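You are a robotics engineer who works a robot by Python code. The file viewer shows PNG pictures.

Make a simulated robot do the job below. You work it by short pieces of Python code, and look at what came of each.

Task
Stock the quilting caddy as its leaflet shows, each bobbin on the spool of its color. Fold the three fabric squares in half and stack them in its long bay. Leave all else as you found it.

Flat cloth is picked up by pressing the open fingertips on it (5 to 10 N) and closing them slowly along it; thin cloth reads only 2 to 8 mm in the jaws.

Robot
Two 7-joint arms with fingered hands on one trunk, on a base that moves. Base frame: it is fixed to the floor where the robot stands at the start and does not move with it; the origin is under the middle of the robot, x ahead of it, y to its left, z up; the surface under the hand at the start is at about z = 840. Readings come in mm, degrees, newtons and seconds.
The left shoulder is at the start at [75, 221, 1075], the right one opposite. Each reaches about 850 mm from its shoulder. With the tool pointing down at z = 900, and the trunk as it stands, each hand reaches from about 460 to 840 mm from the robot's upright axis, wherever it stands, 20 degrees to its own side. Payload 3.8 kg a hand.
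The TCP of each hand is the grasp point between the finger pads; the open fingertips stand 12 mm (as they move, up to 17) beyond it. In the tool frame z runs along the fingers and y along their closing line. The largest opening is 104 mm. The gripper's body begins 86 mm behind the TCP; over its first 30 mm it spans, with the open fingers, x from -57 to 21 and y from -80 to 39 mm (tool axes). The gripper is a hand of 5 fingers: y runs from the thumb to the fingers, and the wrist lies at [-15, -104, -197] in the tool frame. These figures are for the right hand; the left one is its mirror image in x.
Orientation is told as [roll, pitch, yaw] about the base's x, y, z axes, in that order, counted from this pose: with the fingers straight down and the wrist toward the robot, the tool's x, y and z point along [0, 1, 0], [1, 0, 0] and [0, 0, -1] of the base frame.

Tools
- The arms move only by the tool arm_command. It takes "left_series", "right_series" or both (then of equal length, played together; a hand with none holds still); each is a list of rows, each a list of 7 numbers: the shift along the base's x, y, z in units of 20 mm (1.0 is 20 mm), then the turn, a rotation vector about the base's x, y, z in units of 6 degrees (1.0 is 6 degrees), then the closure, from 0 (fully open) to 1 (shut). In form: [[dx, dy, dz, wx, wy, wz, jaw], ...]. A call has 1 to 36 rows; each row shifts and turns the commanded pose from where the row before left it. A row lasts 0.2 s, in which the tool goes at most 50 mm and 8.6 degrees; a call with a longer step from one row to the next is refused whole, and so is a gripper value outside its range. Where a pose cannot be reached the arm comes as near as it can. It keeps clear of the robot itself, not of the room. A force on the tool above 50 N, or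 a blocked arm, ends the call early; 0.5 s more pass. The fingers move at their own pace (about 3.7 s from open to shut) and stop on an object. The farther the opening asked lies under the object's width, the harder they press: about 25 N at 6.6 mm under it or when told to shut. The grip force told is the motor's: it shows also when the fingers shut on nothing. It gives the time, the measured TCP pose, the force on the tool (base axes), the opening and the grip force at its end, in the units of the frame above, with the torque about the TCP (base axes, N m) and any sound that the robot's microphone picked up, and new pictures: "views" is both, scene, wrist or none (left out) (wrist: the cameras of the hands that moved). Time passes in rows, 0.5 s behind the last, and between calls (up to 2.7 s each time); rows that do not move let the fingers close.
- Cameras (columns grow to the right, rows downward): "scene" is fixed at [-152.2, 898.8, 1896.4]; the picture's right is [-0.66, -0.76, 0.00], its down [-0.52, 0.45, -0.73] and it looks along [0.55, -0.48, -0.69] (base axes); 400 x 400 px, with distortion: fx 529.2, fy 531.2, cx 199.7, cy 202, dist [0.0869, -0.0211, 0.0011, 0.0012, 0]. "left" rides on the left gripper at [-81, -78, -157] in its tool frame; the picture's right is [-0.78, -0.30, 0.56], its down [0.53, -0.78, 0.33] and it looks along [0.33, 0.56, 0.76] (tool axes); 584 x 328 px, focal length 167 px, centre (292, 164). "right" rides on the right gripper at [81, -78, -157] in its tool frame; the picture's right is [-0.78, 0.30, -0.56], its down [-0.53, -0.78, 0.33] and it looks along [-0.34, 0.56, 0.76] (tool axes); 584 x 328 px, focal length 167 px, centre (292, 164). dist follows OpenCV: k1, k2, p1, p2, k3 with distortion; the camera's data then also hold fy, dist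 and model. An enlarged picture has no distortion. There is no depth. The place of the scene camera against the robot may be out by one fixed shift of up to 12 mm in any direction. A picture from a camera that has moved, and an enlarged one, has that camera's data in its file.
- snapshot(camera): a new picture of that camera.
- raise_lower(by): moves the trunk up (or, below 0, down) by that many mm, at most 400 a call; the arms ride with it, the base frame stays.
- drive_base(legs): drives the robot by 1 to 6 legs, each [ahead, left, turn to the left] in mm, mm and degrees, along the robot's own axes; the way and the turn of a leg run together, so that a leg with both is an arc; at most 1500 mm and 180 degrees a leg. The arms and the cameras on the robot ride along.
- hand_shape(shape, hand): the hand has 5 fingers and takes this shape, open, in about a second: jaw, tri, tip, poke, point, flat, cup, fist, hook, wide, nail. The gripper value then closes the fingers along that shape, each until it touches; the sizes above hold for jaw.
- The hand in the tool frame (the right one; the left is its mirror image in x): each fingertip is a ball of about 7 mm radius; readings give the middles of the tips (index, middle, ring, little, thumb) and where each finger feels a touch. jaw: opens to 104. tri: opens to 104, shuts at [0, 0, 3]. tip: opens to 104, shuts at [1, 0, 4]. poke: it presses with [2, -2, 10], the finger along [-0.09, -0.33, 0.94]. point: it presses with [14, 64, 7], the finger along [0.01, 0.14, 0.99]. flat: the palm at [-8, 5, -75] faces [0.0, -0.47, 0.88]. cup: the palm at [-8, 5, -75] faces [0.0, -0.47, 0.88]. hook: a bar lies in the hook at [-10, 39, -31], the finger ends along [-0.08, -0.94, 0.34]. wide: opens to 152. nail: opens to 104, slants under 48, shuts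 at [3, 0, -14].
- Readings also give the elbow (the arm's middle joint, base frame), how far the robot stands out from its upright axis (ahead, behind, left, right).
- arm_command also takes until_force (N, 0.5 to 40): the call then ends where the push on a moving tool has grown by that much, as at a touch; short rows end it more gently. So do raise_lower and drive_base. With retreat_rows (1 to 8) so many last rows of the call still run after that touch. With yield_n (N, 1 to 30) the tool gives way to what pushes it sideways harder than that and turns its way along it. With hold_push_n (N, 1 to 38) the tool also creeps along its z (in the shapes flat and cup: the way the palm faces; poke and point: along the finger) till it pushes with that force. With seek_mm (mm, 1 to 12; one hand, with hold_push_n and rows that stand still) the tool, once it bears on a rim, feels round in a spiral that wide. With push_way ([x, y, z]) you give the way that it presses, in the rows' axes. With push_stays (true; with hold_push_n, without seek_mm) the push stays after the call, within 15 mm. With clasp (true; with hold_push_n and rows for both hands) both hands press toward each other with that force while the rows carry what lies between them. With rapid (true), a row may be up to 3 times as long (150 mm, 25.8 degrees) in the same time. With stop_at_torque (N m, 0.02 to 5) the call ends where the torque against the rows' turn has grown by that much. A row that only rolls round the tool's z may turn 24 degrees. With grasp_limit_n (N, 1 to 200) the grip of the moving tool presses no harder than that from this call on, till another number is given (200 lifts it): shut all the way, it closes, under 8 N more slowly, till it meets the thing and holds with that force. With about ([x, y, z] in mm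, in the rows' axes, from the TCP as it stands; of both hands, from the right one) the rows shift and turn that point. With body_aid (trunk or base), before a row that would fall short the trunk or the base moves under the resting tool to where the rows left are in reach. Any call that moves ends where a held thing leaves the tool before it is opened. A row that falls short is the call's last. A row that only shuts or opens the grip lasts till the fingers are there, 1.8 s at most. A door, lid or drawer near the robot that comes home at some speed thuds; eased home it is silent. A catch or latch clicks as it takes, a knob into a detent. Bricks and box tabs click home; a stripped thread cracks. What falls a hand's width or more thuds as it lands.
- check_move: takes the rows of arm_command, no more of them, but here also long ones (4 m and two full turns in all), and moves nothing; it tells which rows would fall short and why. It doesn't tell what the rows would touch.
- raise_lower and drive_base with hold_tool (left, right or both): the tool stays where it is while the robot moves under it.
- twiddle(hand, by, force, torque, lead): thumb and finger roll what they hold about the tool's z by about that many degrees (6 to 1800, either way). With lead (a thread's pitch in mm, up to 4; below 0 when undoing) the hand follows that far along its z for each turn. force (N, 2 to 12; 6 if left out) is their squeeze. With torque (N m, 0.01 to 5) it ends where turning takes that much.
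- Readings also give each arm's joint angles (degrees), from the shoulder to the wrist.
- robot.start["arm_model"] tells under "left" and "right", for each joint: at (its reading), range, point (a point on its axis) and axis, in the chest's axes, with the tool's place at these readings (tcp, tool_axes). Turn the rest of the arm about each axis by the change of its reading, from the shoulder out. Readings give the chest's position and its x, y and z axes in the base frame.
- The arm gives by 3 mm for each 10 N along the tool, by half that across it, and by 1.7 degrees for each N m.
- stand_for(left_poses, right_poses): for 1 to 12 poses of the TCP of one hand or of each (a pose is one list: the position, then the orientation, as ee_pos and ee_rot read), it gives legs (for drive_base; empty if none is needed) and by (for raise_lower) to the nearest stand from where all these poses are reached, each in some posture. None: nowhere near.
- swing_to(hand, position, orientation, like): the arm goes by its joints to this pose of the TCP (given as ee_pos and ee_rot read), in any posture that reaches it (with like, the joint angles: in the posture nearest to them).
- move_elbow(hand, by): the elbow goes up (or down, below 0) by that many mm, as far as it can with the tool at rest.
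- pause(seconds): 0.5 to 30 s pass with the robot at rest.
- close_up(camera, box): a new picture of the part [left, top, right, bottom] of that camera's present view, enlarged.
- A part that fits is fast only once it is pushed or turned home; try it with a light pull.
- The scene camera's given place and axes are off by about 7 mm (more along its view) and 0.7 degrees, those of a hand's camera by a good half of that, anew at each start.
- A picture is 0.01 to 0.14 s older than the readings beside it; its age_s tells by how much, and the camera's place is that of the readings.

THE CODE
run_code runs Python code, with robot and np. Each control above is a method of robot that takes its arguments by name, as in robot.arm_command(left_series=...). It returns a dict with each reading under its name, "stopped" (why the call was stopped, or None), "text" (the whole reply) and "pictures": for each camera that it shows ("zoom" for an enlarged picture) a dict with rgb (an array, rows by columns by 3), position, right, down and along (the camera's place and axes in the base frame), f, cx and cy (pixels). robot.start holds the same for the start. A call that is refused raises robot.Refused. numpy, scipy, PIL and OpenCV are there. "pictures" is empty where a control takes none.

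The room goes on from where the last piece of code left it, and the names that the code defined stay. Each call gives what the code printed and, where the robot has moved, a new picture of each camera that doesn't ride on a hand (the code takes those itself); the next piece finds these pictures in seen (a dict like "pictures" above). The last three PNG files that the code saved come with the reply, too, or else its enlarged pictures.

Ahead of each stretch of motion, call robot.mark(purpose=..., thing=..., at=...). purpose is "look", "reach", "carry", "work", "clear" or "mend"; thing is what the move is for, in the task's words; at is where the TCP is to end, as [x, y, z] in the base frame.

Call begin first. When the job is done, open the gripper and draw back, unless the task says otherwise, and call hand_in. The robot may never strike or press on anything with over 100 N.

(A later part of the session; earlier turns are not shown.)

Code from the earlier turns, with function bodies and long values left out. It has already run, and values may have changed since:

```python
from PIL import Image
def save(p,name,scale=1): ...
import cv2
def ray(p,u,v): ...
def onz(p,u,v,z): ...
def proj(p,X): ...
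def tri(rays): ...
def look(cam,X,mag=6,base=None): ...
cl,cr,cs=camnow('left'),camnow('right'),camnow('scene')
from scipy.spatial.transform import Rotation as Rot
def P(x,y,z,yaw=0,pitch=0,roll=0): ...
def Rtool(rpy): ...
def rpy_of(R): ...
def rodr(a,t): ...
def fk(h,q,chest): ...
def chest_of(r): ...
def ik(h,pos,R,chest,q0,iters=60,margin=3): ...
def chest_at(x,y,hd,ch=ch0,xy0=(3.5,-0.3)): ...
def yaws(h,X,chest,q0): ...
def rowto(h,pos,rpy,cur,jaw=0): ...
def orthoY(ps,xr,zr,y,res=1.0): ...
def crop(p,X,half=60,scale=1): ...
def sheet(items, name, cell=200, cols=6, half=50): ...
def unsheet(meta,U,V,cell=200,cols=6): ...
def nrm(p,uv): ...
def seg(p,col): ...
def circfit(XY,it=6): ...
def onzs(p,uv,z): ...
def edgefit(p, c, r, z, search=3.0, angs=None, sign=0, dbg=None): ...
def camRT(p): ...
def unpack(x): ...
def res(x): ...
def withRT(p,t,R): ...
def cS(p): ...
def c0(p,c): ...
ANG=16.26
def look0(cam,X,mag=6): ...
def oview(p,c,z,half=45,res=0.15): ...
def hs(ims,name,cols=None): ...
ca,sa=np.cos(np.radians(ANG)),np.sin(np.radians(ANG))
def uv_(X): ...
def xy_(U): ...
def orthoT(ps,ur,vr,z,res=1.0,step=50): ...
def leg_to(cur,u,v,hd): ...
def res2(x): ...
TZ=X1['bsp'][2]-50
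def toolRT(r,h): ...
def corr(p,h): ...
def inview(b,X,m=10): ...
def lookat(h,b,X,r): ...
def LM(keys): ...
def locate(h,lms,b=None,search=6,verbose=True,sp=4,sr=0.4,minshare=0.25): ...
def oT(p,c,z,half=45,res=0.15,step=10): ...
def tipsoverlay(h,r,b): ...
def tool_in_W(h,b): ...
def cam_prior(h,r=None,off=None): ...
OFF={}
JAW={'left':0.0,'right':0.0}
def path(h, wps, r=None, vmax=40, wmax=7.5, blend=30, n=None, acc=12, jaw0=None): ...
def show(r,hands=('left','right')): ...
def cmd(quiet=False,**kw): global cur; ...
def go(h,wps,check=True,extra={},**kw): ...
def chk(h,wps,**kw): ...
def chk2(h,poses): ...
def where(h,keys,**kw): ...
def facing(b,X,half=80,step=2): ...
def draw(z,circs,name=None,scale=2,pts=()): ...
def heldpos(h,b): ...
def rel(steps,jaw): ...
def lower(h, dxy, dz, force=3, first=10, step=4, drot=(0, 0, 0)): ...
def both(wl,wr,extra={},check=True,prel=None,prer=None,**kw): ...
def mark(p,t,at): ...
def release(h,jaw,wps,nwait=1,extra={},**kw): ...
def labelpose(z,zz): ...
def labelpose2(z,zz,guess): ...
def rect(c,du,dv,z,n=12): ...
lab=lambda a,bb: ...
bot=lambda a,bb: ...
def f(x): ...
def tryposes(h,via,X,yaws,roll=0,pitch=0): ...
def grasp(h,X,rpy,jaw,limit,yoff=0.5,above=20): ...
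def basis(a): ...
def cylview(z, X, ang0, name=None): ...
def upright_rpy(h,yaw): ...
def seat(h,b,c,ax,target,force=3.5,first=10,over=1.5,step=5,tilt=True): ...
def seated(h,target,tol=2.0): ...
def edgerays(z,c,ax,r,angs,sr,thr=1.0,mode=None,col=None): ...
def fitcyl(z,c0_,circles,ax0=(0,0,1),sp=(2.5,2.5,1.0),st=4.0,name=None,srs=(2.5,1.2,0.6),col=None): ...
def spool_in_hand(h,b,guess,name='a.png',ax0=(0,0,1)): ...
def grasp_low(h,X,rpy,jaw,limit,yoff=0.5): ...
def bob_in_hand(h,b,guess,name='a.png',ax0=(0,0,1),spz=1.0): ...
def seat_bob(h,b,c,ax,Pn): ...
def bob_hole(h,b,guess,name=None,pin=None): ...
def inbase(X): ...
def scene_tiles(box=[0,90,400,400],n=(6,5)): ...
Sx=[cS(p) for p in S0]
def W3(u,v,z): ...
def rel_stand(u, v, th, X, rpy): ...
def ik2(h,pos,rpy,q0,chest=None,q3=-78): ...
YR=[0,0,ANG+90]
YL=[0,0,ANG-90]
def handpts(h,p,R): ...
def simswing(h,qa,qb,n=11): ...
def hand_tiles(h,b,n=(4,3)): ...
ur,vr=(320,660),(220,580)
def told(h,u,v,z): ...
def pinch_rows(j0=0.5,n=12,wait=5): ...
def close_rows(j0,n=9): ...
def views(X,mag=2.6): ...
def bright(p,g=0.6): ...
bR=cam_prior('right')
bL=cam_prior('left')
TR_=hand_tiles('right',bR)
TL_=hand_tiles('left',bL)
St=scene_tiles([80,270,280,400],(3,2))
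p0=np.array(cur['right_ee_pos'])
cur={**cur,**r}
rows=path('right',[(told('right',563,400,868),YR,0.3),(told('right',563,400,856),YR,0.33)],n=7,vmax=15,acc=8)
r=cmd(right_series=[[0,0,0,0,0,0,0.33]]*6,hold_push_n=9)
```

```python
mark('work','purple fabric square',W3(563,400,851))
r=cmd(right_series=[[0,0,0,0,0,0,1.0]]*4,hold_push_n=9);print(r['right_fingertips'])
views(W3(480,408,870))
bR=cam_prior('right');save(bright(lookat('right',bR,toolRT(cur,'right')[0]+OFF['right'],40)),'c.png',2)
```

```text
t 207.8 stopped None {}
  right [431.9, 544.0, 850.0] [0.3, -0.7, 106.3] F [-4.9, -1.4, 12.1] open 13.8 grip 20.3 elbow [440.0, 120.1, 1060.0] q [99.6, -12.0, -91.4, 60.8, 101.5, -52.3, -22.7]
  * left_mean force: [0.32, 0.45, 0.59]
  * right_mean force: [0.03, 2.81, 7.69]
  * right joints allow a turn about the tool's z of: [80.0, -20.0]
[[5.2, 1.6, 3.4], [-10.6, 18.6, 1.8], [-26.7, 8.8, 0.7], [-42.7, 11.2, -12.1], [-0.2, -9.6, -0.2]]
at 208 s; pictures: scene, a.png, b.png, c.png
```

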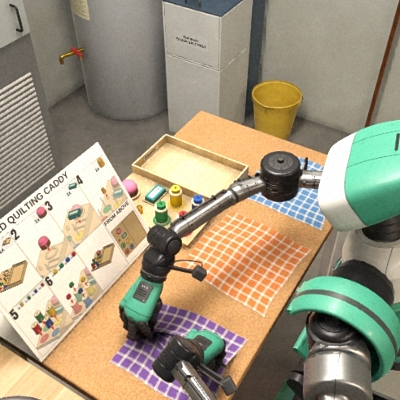

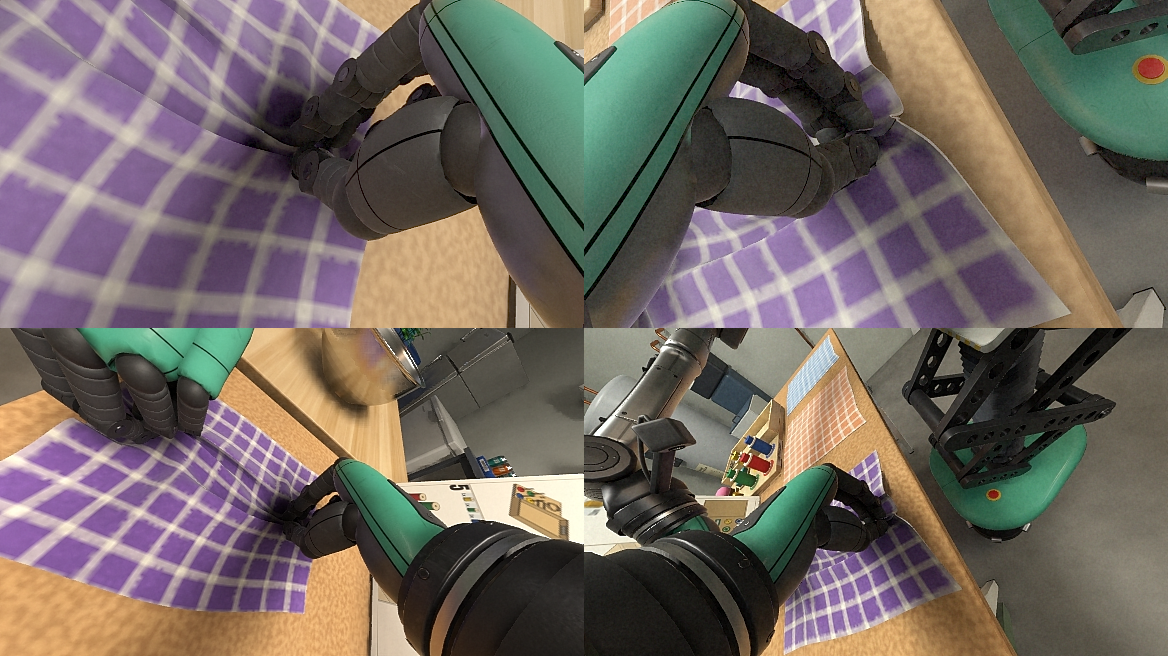

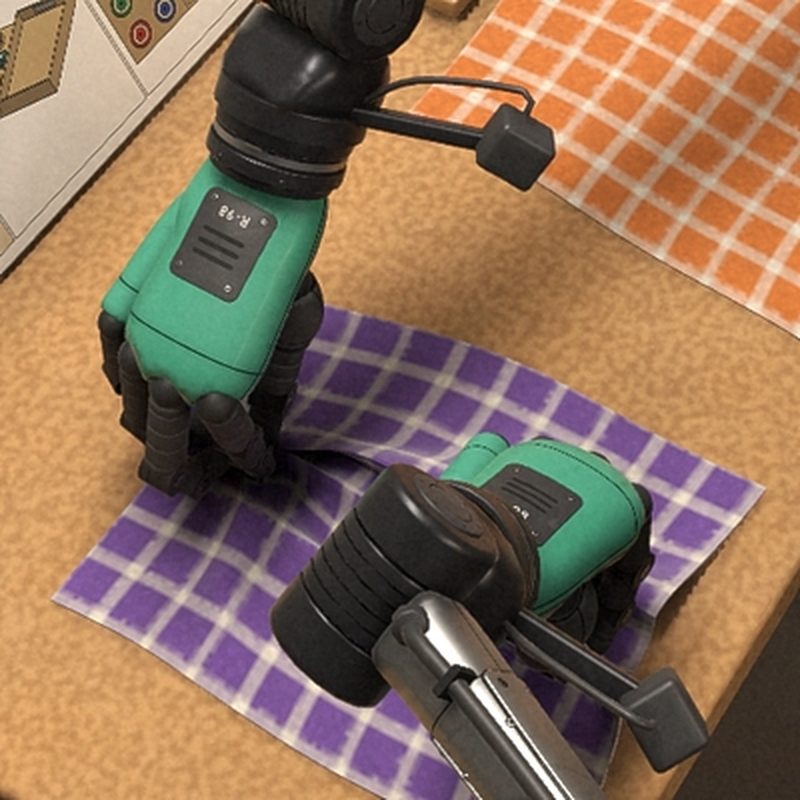

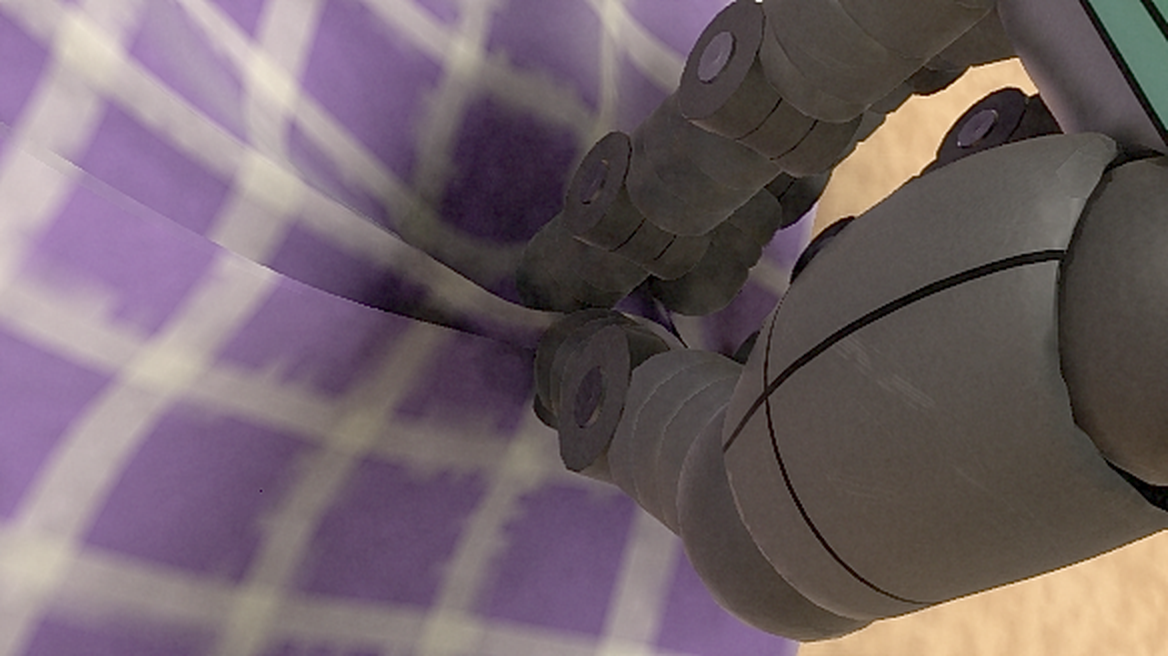

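```python
mark('work','purple fabric square',W3(563,400,1000))
st_=[(0,0,z) for z in(1.5,2,3,5,8,10,10,8,4)]
r=cmd(left_series=rel(st_,1.0),right_series=rel(st_,1.0));print(r['left_fingertips'],r['right_fingertips'])
views(W3(480,408,890))
```

```text
t 211.0 stopped None {}
  left [265.5, 501.8, 904.0] [0.4, -0.3, -73.5] F [1.5, 0.8, 0.2] open 0.0 grip 20.0 elbow [-79.8, 631.0, 1098.8] q [92.9, 112.7, -76.6, 137.3, 129.9, -74.2, -69.1]
  right [433.3, 542.8, 895.9] [0.3, -0.2, 106.3] F [-1.3, -0.3, 0.0] open 3.0 grip 19.7 elbow [440.9, 118.9, 1079.9] q [103.4, -11.8, -87.6, 61.1, 102.1, -57.1, -21.1]
  * left joints allow a turn about the tool's z of: [150.0, -20.0]
  * right joints allow a turn about the tool's z of: [80.0, -20.0]
[[-8.2, 8.8, 2.0], [7.5, 2.0, 4.4], [24.4, -5.4, -65.8], [36.6, -5.3, -69.7], [-3.4, -3.3, 3.8]] [[5.8, 2.9, 4.5], [-10.7, 9.5, 1.1], [-27.6, -0.2, 0.1], [-42.9, 1.4, -12.1], [-0.7, -6.7, 0.0]]
at 211 s; pictures: scene, a.png, b.png
```

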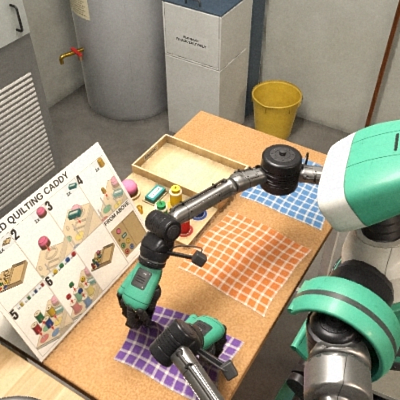

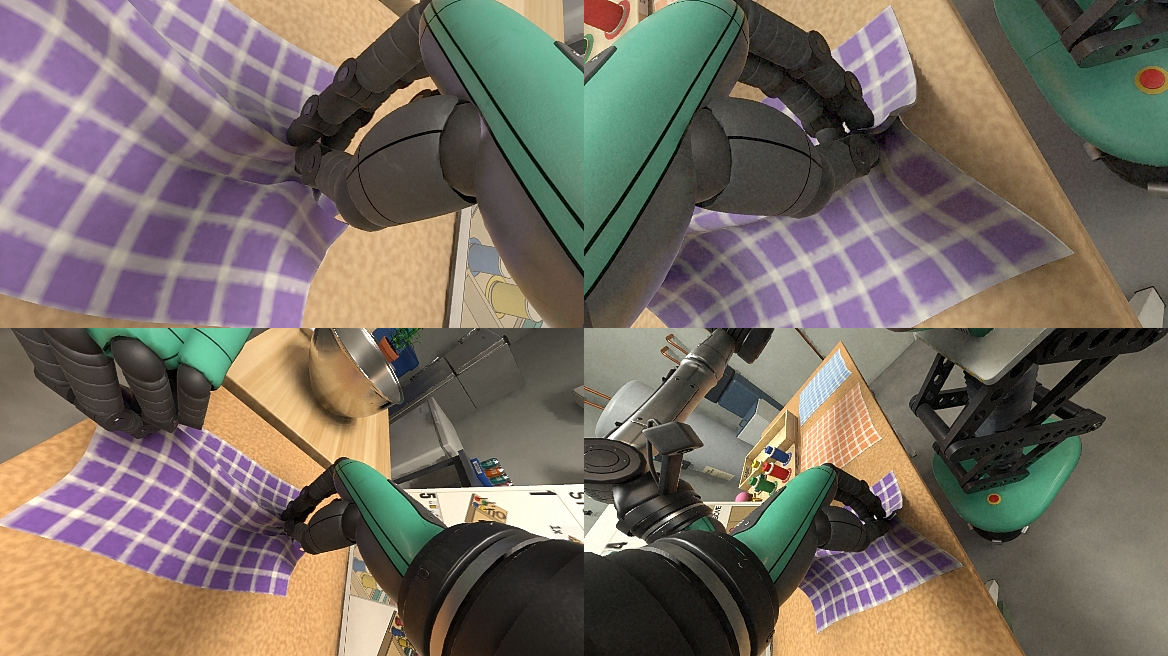

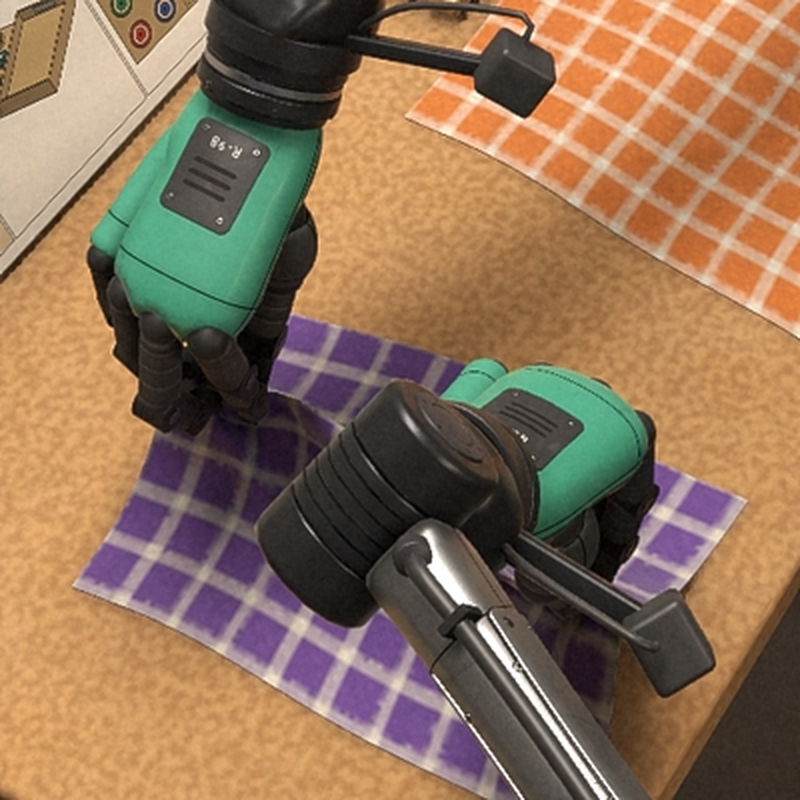

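```python
def both_rel(dl,dr,wl=None,wr=None,extra={},**kw):
    pl=np.array(cur['left_ee_pos']);pr=np.array(cur['right_ee_pos'])
    return both([(pl+np.array(d),wl) for d in dl],[(pr+np.array(d),wr) for d in dr],extra=extra,**kw)
r=both_rel([xy_([1.5,0,86])],[xy_([0,2,90])],vmax=20,acc=6);print(r['left_fingertips'],r['right_fingertips'])
views(W3(480,408,930))
bR=cam_prior('right');save(bright(lookat('right',bR,W3(480,400,940),110),0.8),'c.png',2)
```

```text
t 213.3 stopped None {}
  left [267.1, 501.8, 989.9] [0.4, -0.1, -73.4] F [1.3, 0.4, 0.3] open 0.0 grip 20.0 elbow [-64.9, 640.9, 1095.0] q [98.3, 108.4, -63.5, 133.0, 138.6, -85.7, -59.0]
  right [433.2, 545.0, 986.1] [0.3, -0.3, 106.2] F [-0.7, -0.3, -0.2] open 3.0 grip 20.2 elbow [428.9, 126.1, 1133.9] q [114.4, -13.8, -85.1, 56.2, 111.5, -63.0, -21.8]
  * left joints allow a turn about the tool's z of: [60.0, -30.0]
  * right joints allow a turn about the tool's z of: [80.0, -20.0]
[[-8.2, 8.8, 2.0], [7.5, 2.0, 4.4], [24.4, -5.4, -65.8], [36.6, -5.3, -69.7], [-3.4, -3.3, 3.8]] [[5.8, 2.9, 4.5], [-10.7, 9.5, 1.1], [-27.6, -0.2, 0.1], [-42.9, 1.4, -12.1], [-1.9, -5.9, 1.0]]
at 215 s; pictures: scene, a.png, b.png, c.png
```

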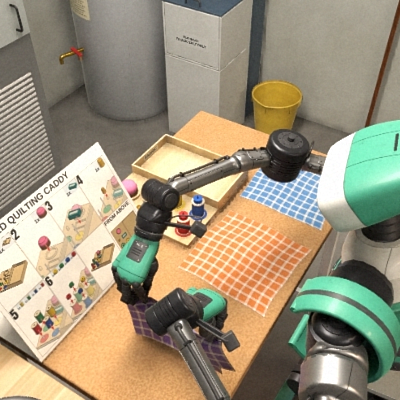

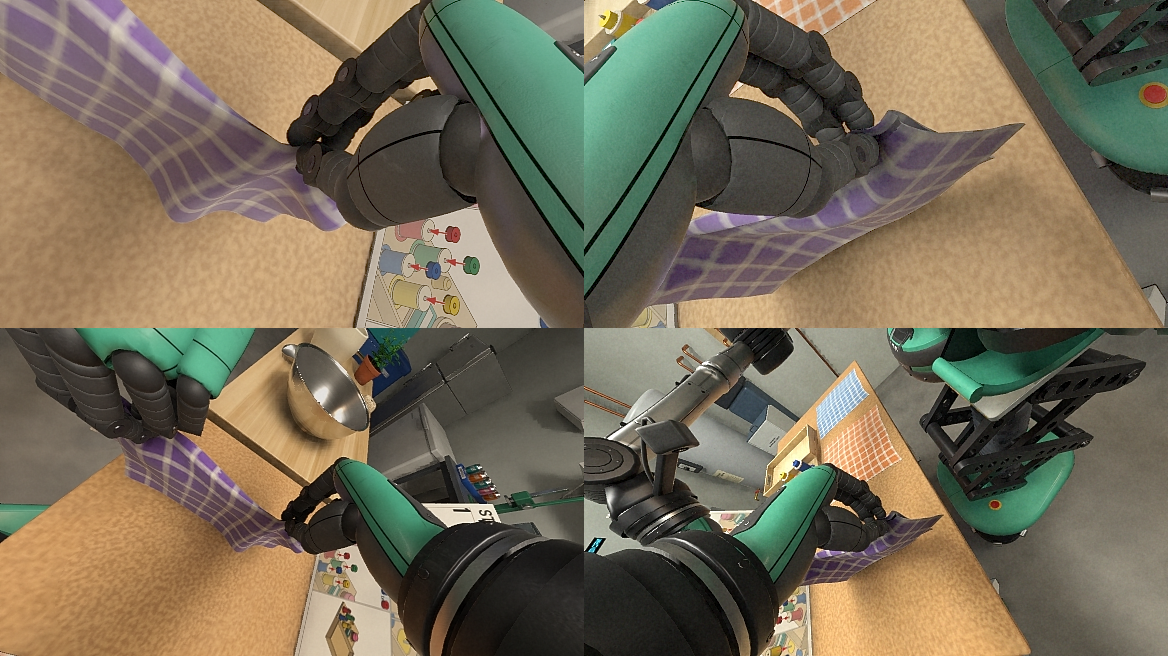

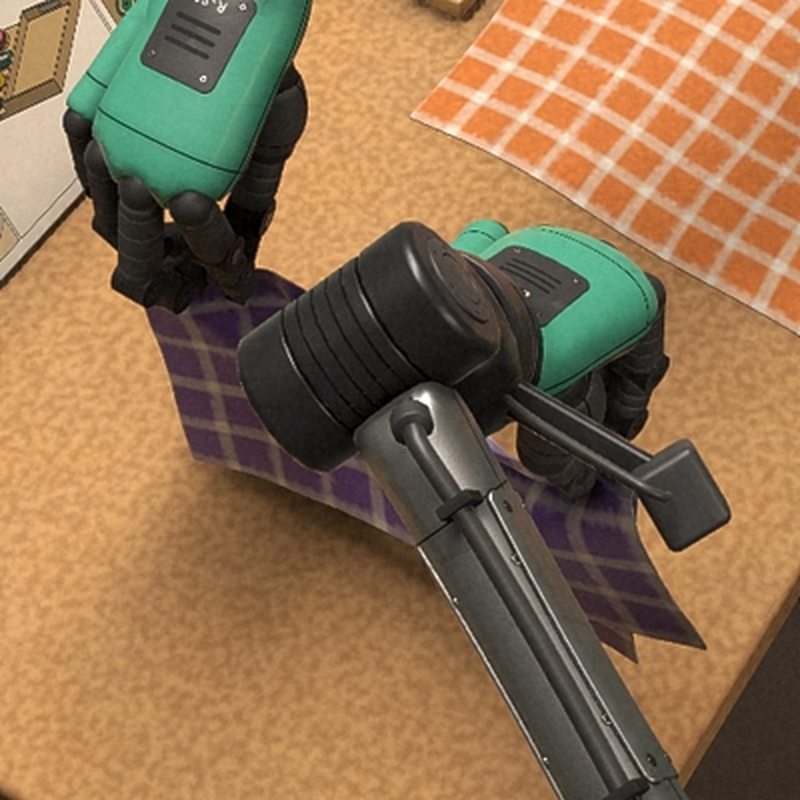

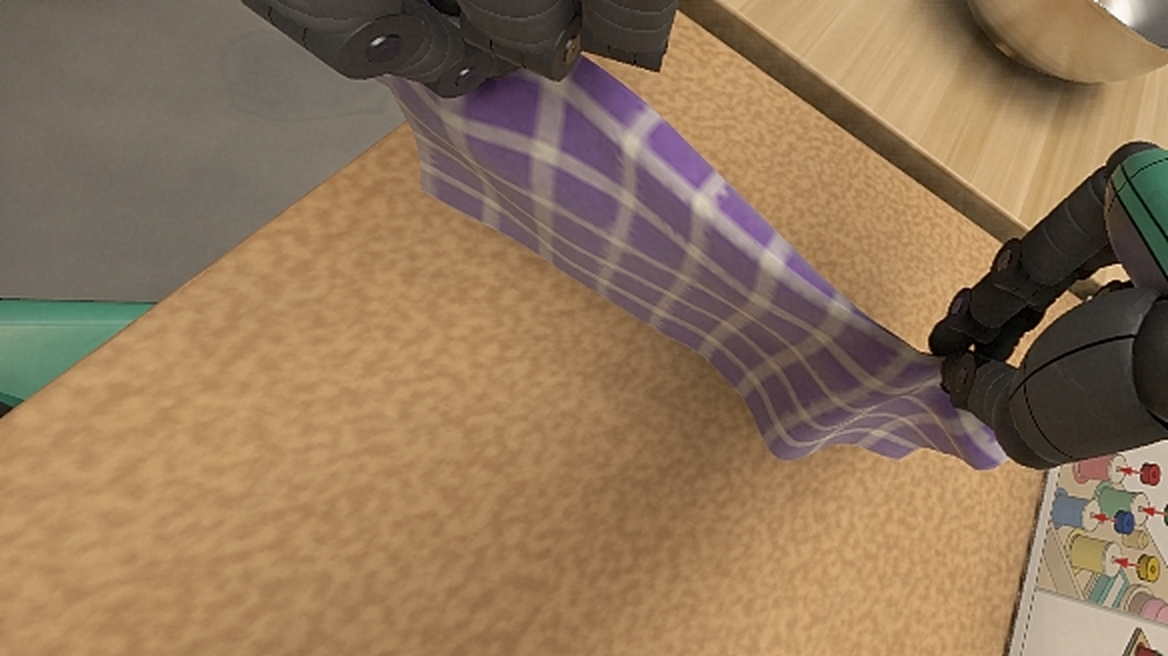

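```python
zs=cS(look('scene',W3(480,408,930),2.6,cS(cs)))
bL=cam_prior('left');zl=lookat('left',bL,W3(360,405,900),50);save(bright(zl,0.8),'a.png',2)
bR=cam_prior('right');zr=lookat('right',bR,W3(590,400,900),60);save(bright(zr,0.8),'b.png',2)
zr2=lookat('right',bR,W3(380,400,900),70);save(bright(zr2,0.8),'c.png',2)
def chkboth(poses):
    # poses: list of (left pos, left rpy, right pos, right rpy)
    L=[];R_=[];r={k:cur[k] for k in('left_ee_pos','left_ee_rot','right_ee_pos','right_ee_rot')}
    for pl,rl,pr,rr in poses:
        L.append([float(x) for x in rowto('left',pl,rl,r,JAW['left'])]);R_.append([float(x) for x in rowto('right',pr,rr,r,JAW['right'])])
        r=dict(left_ee_pos=pl,left_ee_rot=rl,right_ee_pos=pr,right_ee_rot=rr)
    print(robot.check_move(left_series=L,right_series=R_)['text'].split('left fingertips')[0])
def pair(S,un,v,z,gap=163): return (*rel_stand(*S,W3(un,v,z),YL),*rel_stand(*S,W3(un+gap,v,z),YR))
for S in((190,-30,0),(205,-30,0),(195,-10,5),(185,-30,8)):
    print(S,end=' ');chkboth([pair(S,S[0]+330,S[1]+150,990),pair(S,S[0]+400,-150,995),pair(S,690,-235,975),pair(S,690,-150,920),pair(S,690,-65,875)])
```

```text
(190, -30, 0) every row is in reach

(205, -30, 0) every row is in reach

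(195, -10, 5) every row is in reach

(185, -30, 8) every row is in reach
at 215 s; pictures: scene, a.png, b.png, c.png
```

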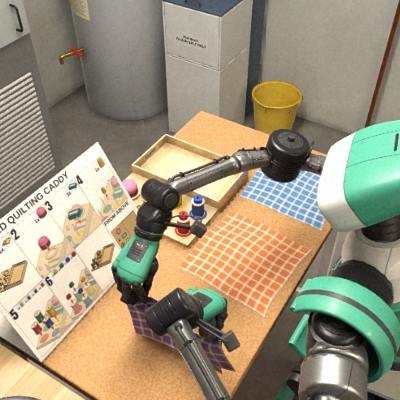

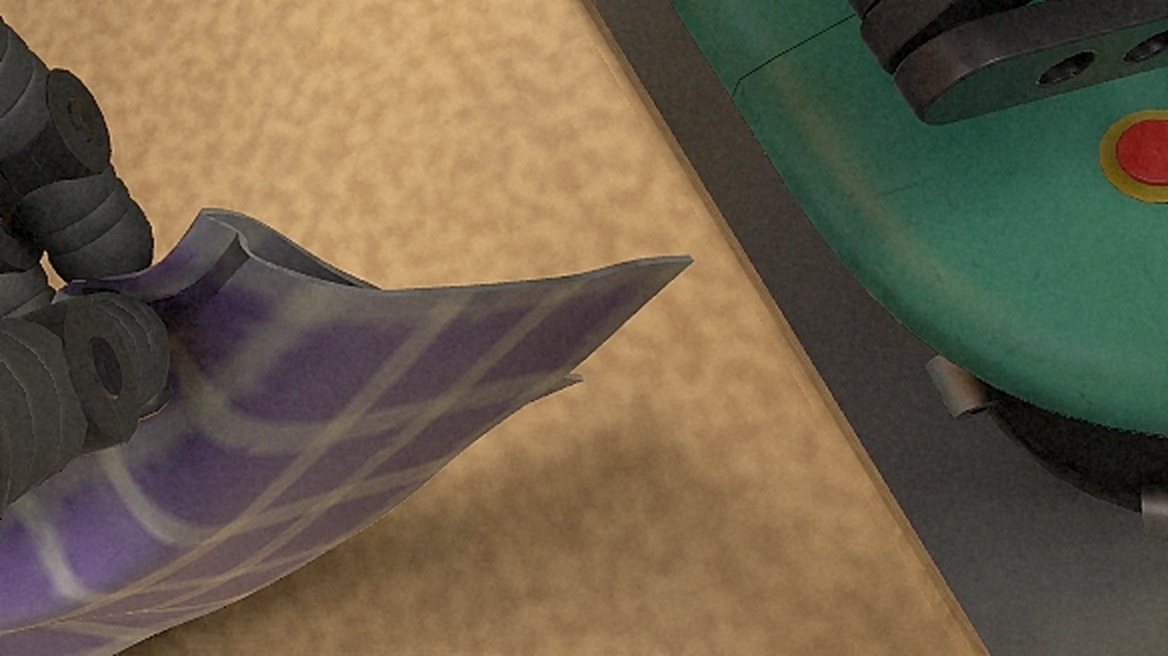

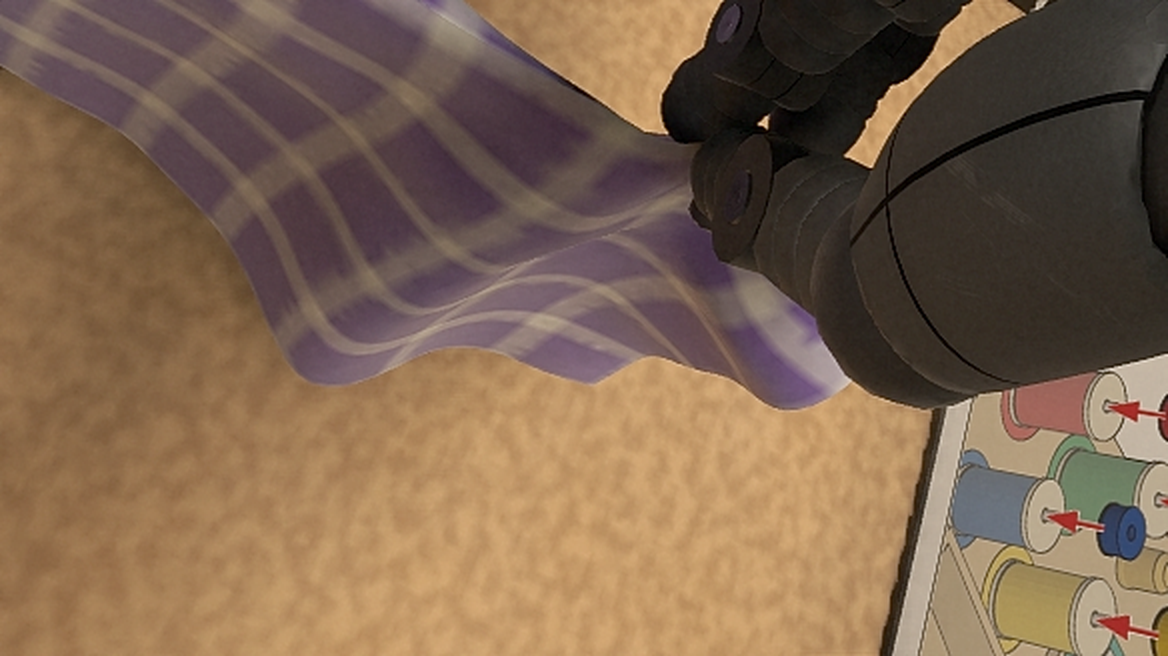

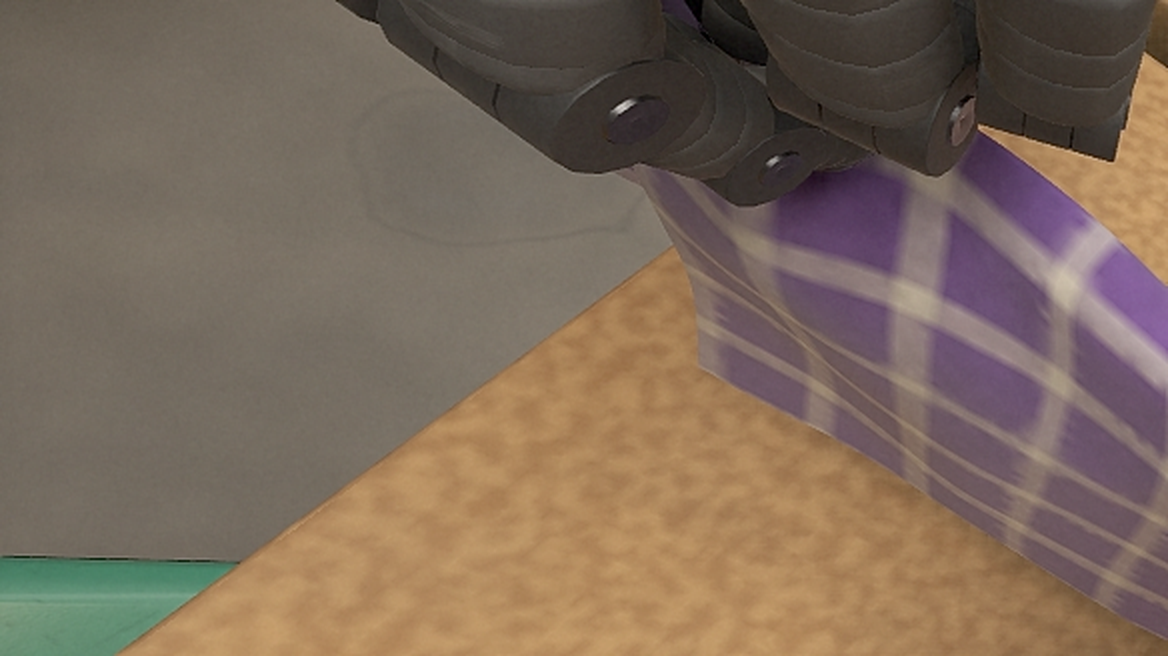

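```python
for n,rs in (('right layer near',[ray(zs,637/2,663/2),ray(zl,582/2,378/2),ray(zr2,699/2,366/2)]),('left layer near',[ray(zs,706/2,650/2),ray(zl,693/2,260/2)])):
    X,e=tri(rs);print(n,uv_(X),np.round(e,1))
print(uv_(toolRT(cur,'left')[0]+OFF['left']),uv_(toolRT(cur,'right')[0]+OFF['right']))
for zz in(860,870,880): print(zz,uv_(onz(zs,196/2,460/2,zz)),uv_(onz(zr,594/2,383/2,zz)),uv_(onz(zr,320/2,385/2,zz)))
```

```text
right layer near [370.3  404.11 854.38] [0.5 0.6 0.2]
left layer near [336.74 411.72 910.48] [0.1 0.1]
[400.08 407.06 985.4 ] [563.05 402.24 986.1 ]
860 [578.13 424.56 860.  ] [610.39 394.93 860.  ] [554.02 369.94 860.  ]
870 [573.64 429.17 870.  ] [605.94 392.31 870.  ] [551.57 368.2  870.  ]
880 [569.14 433.78 880.  ] [601.48 389.68 880.  ] [549.11 366.45 880.  ]
at 215 s; pictures: none, as the robot has not moved
```

```python
def orthoV(ps,urr,zr_,v,res=0.5):
    us=np.arange(urr[0],urr[1],res);zz=np.arange(zr_[1],zr_[0],-res);U,Z=np.meshgrid(us,zz)
    Pp=np.stack([U*ca-v*sa,U*sa+v*ca,Z],-1);out=np.zeros(U.shape+(3,),np.uint8);best=np.full(U.shape,-1e9)
    for p in ps:
        uv=(proj(p,Pp)-0.5).astype(np.float32);H,W=p['rgb'].shape[:2]
        m=np.minimum(np.minimum(uv[...,0],W-1-uv[...,0]),np.minimum(uv[...,1],H-1-uv[...,1]));fr=((Pp-np.array(p['position']))@np.array(p['along']))>0
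        im=cv2.remap(np.asarray(p['rgb']).astype(np.uint8),uv[...,0],uv[...,1],cv2.INTER_LINEAR,borderMode=cv2.BORDER_REPLICATE);sel=(m>best)&(m>-1.5)&fr;out[sel]=im[sel];best[sel]=m[sel]
    out=(255*(out/255.)**0.7).astype(np.uint8)
    for z_ in range(zr_[0],zr_[1],20):
        cv2.putText(out,str(z_),(2,int((zr_[1]-z_)/res)),0,0.35,(0,0,0))
        for u in range(urr[0],urr[1],20): cv2.drawMarker(out,(int((u-urr[0])/res),int((zr_[1]-z_)/res)),(0,0,0),0,4)
    for u in range(urr[0],urr[1],40): cv2.putText(out,str(u),(int((u-urr[0])/res)-10,10),0,0.35,(0,0,0))
    return out
TR_=hand_tiles('right',bR);TL_=hand_tiles('left',bL);St=scene_tiles([80,270,280,400],(3,2))
hs([orthoV(TR_,(320,640),(820,1020),398),orthoV(TL_,(320,640),(820,1020),410),orthoV(St,(320,640),(820,1020),410),orthoV(TR_,(320,640),(820,1020),404)],'a.png',2)
```

```text
at 215 s; pictures: a.png
```

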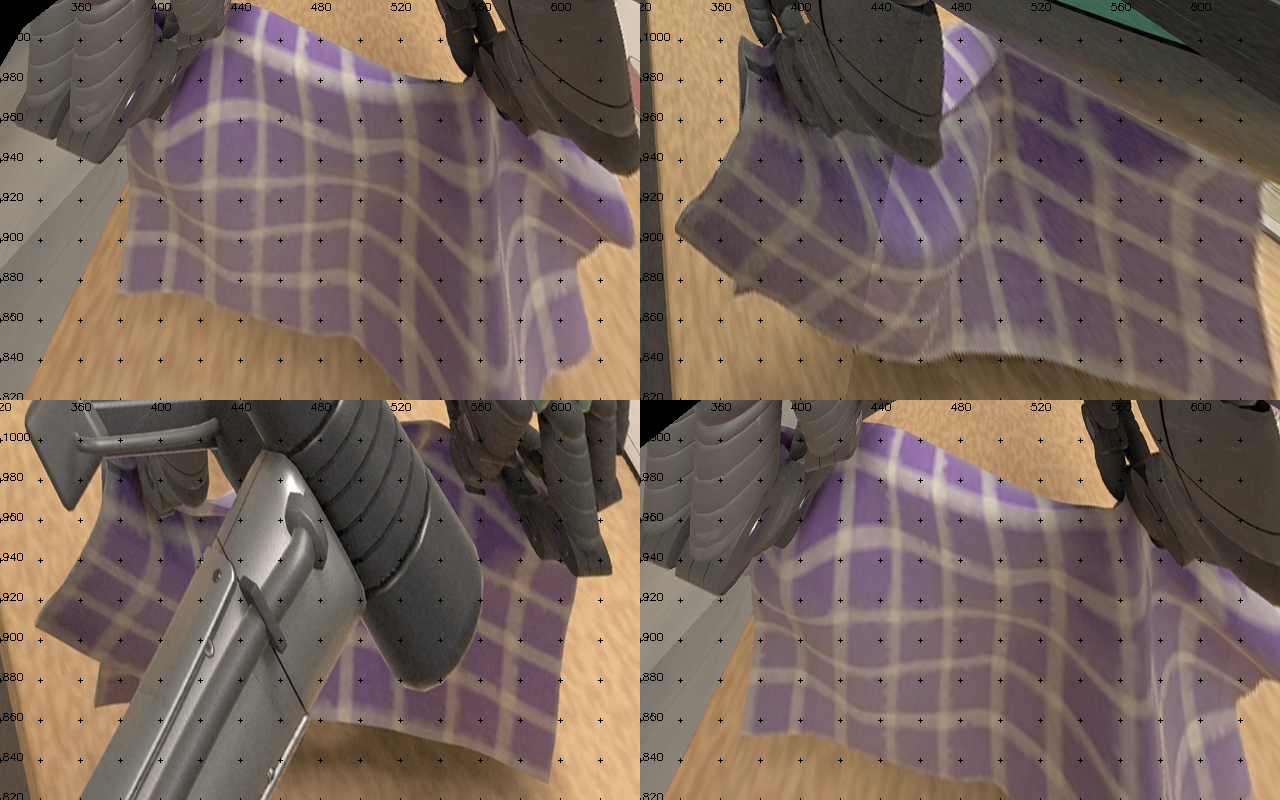

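```python
def tobase(p):
    x,y,hd=cur['robot x, y, heading'];Rz=Rot.from_euler('z',-hd,degrees=True).as_matrix()
    return withRT(p,Rz@(np.array(p['position'])-[x,y,0]),Rz@np.array([p['right'],p['down'],p['along']]).T)
def orthoY(ps,xr,zr,y,res=1.0):
    xs=np.arange(xr[1],xr[0],-res); zs_=np.arange(zr[1],zr[0],-res);X,Z=np.meshgrid(xs,zs_)
    Pp=np.stack([X,np.full_like(X,y),Z],-1).astype(float);out=np.zeros(X.shape+(3,),np.uint8); best=np.full(X.shape,-1e9)
    for p in ps:
        uv=(proj(p,Pp)-0.5).astype(np.float32);H,W=p['rgb'].shape[:2];fr=((Pp-np.array(p['position']))@np.array(p['along']))>0
        m=np.minimum(np.minimum(uv[...,0],W-1-uv[...,0]),np.minimum(uv[...,1],H-1-uv[...,1]))
        im=cv2.remap(np.asarray(p['rgb']).astype(np.uint8),uv[...,0],uv[...,1],cv2.INTER_LINEAR);sel=(m>best)&(m>-1.5)&fr;out[sel]=im[sel];best[sel]=m[sel]
    out=(255*(out/255.)**0.6).astype(np.uint8)
    for z_ in range(zr[0],zr[1],50):
        cv2.putText(out,str(z_),(2,int((zr[1]-z_)/res)),0,0.4,(255,255,0))
        for x in range(xr[0],xr[1],50): cv2.drawMarker(out,(int((xr[1]-x)/res),int((zr[1]-z_)/res)),(255,255,0),0,5)
    for x in range(xr[0],xr[1],50): cv2.putText(out,str(x),(int((xr[1]-x)/res)-10,12),0,0.4,(255,255,0))
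    return out
B_=[tobase(p) for p in TL_]
hs([orthoY(B_,(-200,300),(400,1150),115),orthoY(B_,(-200,300),(400,1150),0)],'a.png')
# table front, seen on the plane of its edge
Rz=Rot.from_euler('z',-ANG-90,degrees=True).as_matrix()
Tq=[withRT(p,Rz@np.array(p['position']),Rz@np.array([p['right'],p['down'],p['along']]).T) for p in Sx]
Image.fromarray(orthoY(Tq,(-450,300),(0,900),-345,1.0)).save('b.png')
```

```text
at 215 s; pictures: a.png, b.png
```

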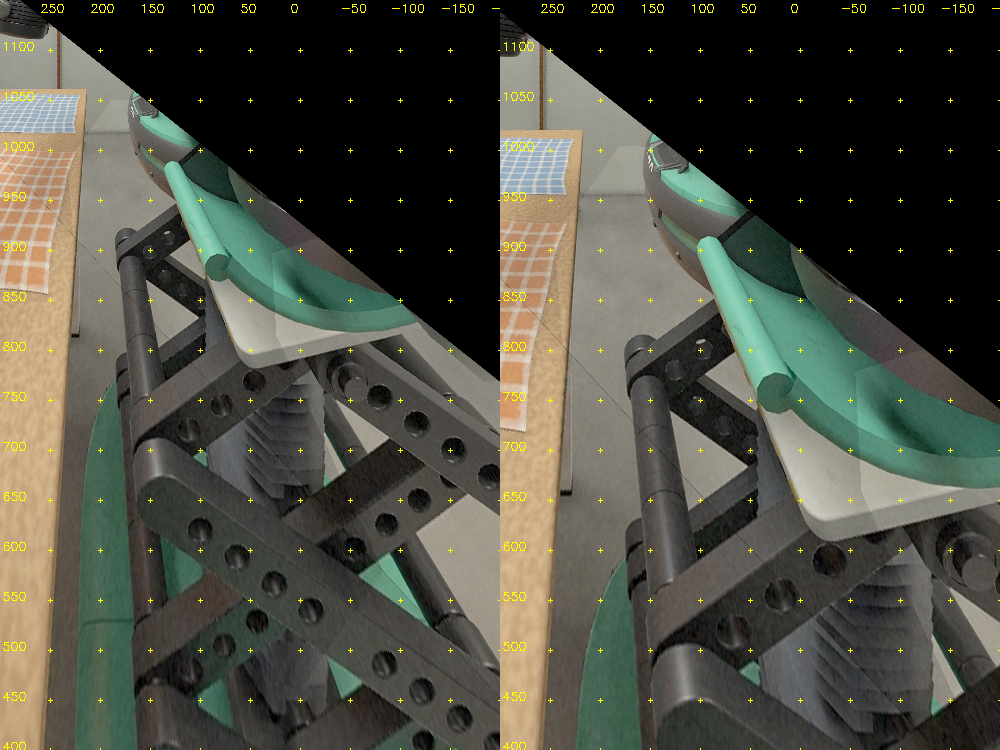

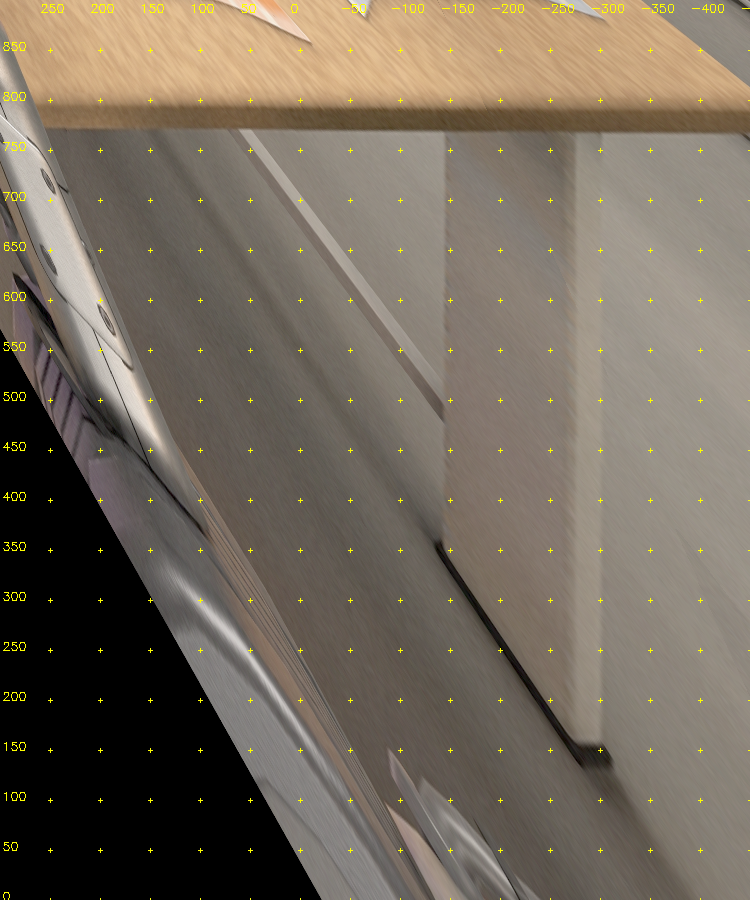

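```python
def pair(S,un,v,z,gap=163,yr=90,yl=-90): return (*rel_stand(*S,W3(un,v,z),[0,0,ANG+yl]),*rel_stand(*S,W3(un+gap,v,z),[0,0,ANG+yr]))
S1=(105,127.7,-0.66)
print('sideways',end=' ');chkboth([pair(S1,412,330,1020),pair(S1,415,244,1020),pair(S1,415,120,1020),pair(S1,415,-12,1020)])
for S in((190,70,0),(197,70,0),(197,50,3),(190,60,5)):
  for yr in(90,80):
    print(S,yr,end=' ');chkboth([pair(S1,415,120,1020),pair(S,S[0]+310,-70,1020),pair(S,665,-45,1020,yr=yr),pair(S,695,-42,995,yr=yr),pair(S,695,-90,935,yr=yr),pair(S,695,-143,878,yr=yr),pair(S,680,-143,950,yr=yr)])
```

```text
sideways every row is in reach

(190, 70, 0) 90 every row is in reach

(190, 70, 0) 80 every row is in reach

(197, 70, 0) 90 every row is in reach

(197, 70, 0) 80 every row is in reach

(197, 50, 3) 90 every row is in reach

(197, 50, 3) 80 every row is in reach

(190, 60, 5) 90 every row is in reach

(190, 60, 5) 80 every row is in reach
at 215 s; pictures: scene
```

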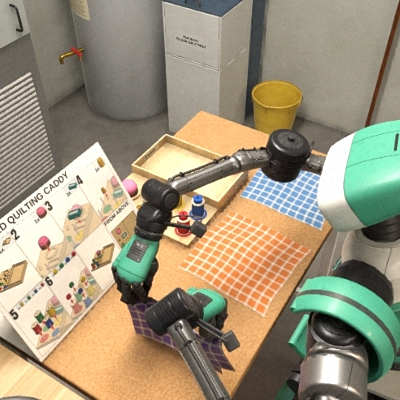

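```python
def posW(h): return uv_(toolRT(cur,h)[0]+OFF[h])
def pairmove(wps,gap,extra={},rl=None,rr=None,**kw):
    # wps: (u of the near pinch, v, z) in the table's axes
    return both([(told('left',u,v,z),rl or YL) for u,v,z in wps],[(told('right',u+gap,v,z),rr or YR) for u,v,z in wps],extra=extra,**kw)
mark('carry','purple fabric square',W3(856,-143,878))
r=pairmove([(414,370,1020),(416,-12,1020)],159,vmax=34,acc=7,blend=30)
leg=leg_to(cur,192,70,ANG);print(leg)
r=robot.drive_base(legs=[leg]);cur={**cur,**r};show(r);print(uv_(cur['robot x, y, heading'][:2]),cur['robot x, y, heading'][2],posW('left'),posW('right'))
views(W3(620,-60,930))
```

```text
t 219.2 stopped None {}
  left [399.4, 104.0, 1023.9] [0.3, -0.3, -73.8] F [0.8, 0.6, 0.2] open 0.0 grip 20.1 elbow [325.1, 523.0, 1143.0] q [114.8, 18.8, -74.5, 115.5, 101.4, -65.5, 11.5]
  right [560.1, 150.7, 1019.2] [0.0, 0.1, 106.1] F [-0.3, 0.0, 0.1] open 3.0 grip 19.5 elbow [433.7, -208.1, 1113.9] q [112.6, 55.7, -79.0, 100.6, 124.0, -79.9, -41.9]
  * left joints allow a turn about the tool's z of: [150.0, -40.0]
  * right joints allow a turn about the tool's z of: [110.0, -120.0]
[87.37193935575245, -57.21841971296353, 0.6600000000000019]
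t 221.4 stopped None {}
  left [497.0, 78.0, 1023.8] [-0.2, -0.3, -73.1] F [0.9, 0.6, 0.2] open 0.0 grip 19.9 elbow [414.9, 498.0, 1144.9] q [115.3, 19.0, -75.0, 115.3, 102.2, -65.0, 11.2]
  right [657.2, 126.8, 1018.4] [0.1, 0.0, 106.8] F [-0.3, -0.1, -0.1] open 3.0 grip 20.1 elbow [534.1, -233.0, 1114.0] q [112.5, 55.6, -79.0, 100.6, 124.0, -79.9, -41.8]
[185.27  72.  ] 16.4 [ 502.12  -64.16 1019.3 ] [ 660.99  -61.95 1018.4 ]
at 223 s; pictures: scene, a.png, b.png
```

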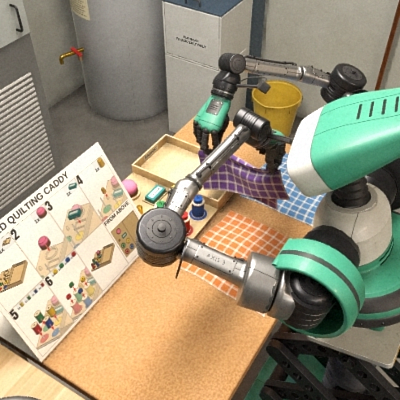

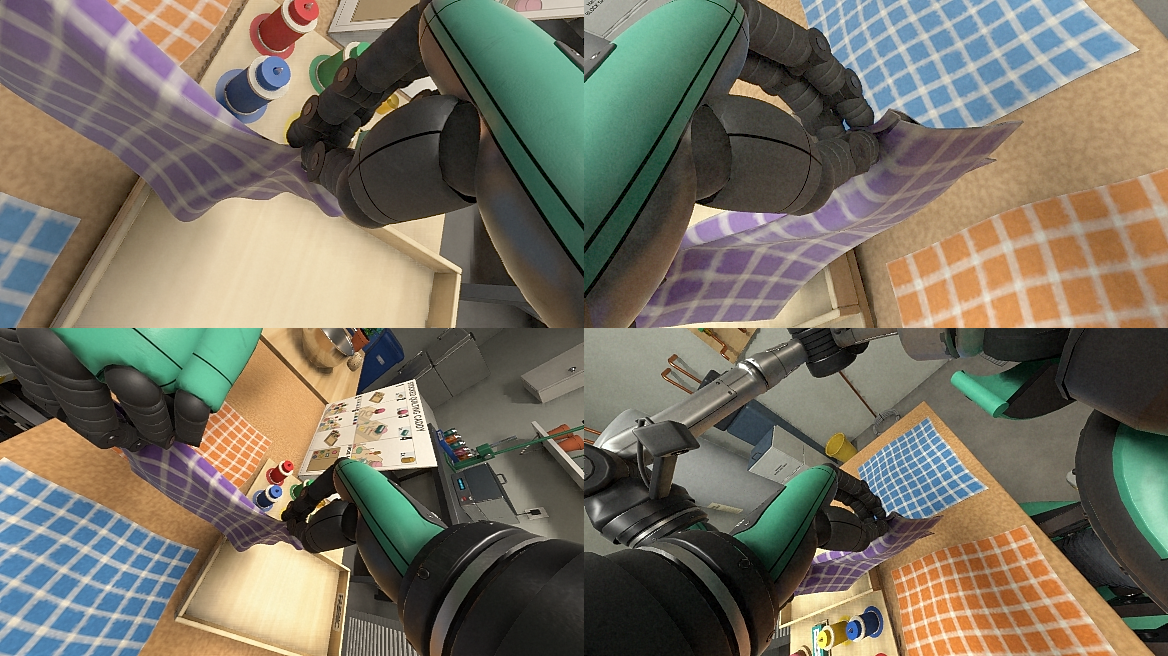

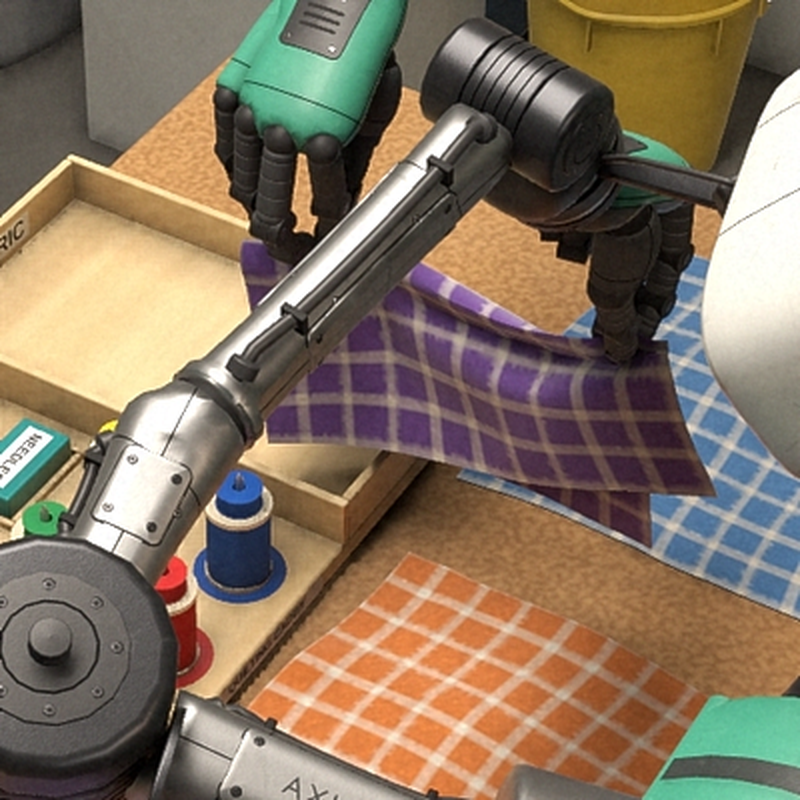

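```python
zs=cS(look('scene',W3(620,-60,930),2.6,cS(cs)))
bR=where('right',['pinB','pinR'],search=7,sr=0.25);bL=where('left',['pinB','pinR'],search=7,sr=0.25)
zl=lookat('left',bL,W3(690,-55,900),60);save(bright(zl,0.8),'a.png',2)
zr=lookat('right',bR,W3(700,-70,905),60);save(bright(zr,0.8),'b.png',2)
zs3=cS(look('scene',W3(700,-60,930),5,cS(cs)));save(bright(zs3,0.8),'c.png',2)
print(posW('left'),posW('right'))
```

```text
fit [('pinB', np.float64(0.75), 0.15), ('pinR', np.float64(0.78), 0.16)]
  cam W-told [-0.04 -2.37  0.14] [-0.35  0.01  0.52] vs prior [-0.22  1.77  1.44 -0.05 -0.26  0.  ]
  tool in W [ 652.38  127.23 1019.98] [ -0.13   0.13 106.8 ] OFF [-4.82  0.43  1.58]
  fit [('pinB', np.float64(0.88), 0.1)]
  cam W-told [ 2.97 -1.79  3.76] [-0.15  0.49  0.53] vs prior [ 0.36 -1.28  1.48 -0.26 -0.06 -0.02]
  tool in W [ 500.5    76.95 1021.11] [ -0.22  -0.56 -73.12] OFF [ 3.5  -1.05 -2.69]
[ 502.03  -66.26 1021.11] [ 661.91  -60.53 1019.98]
at 223 s; pictures: a.png, b.png, c.png
```

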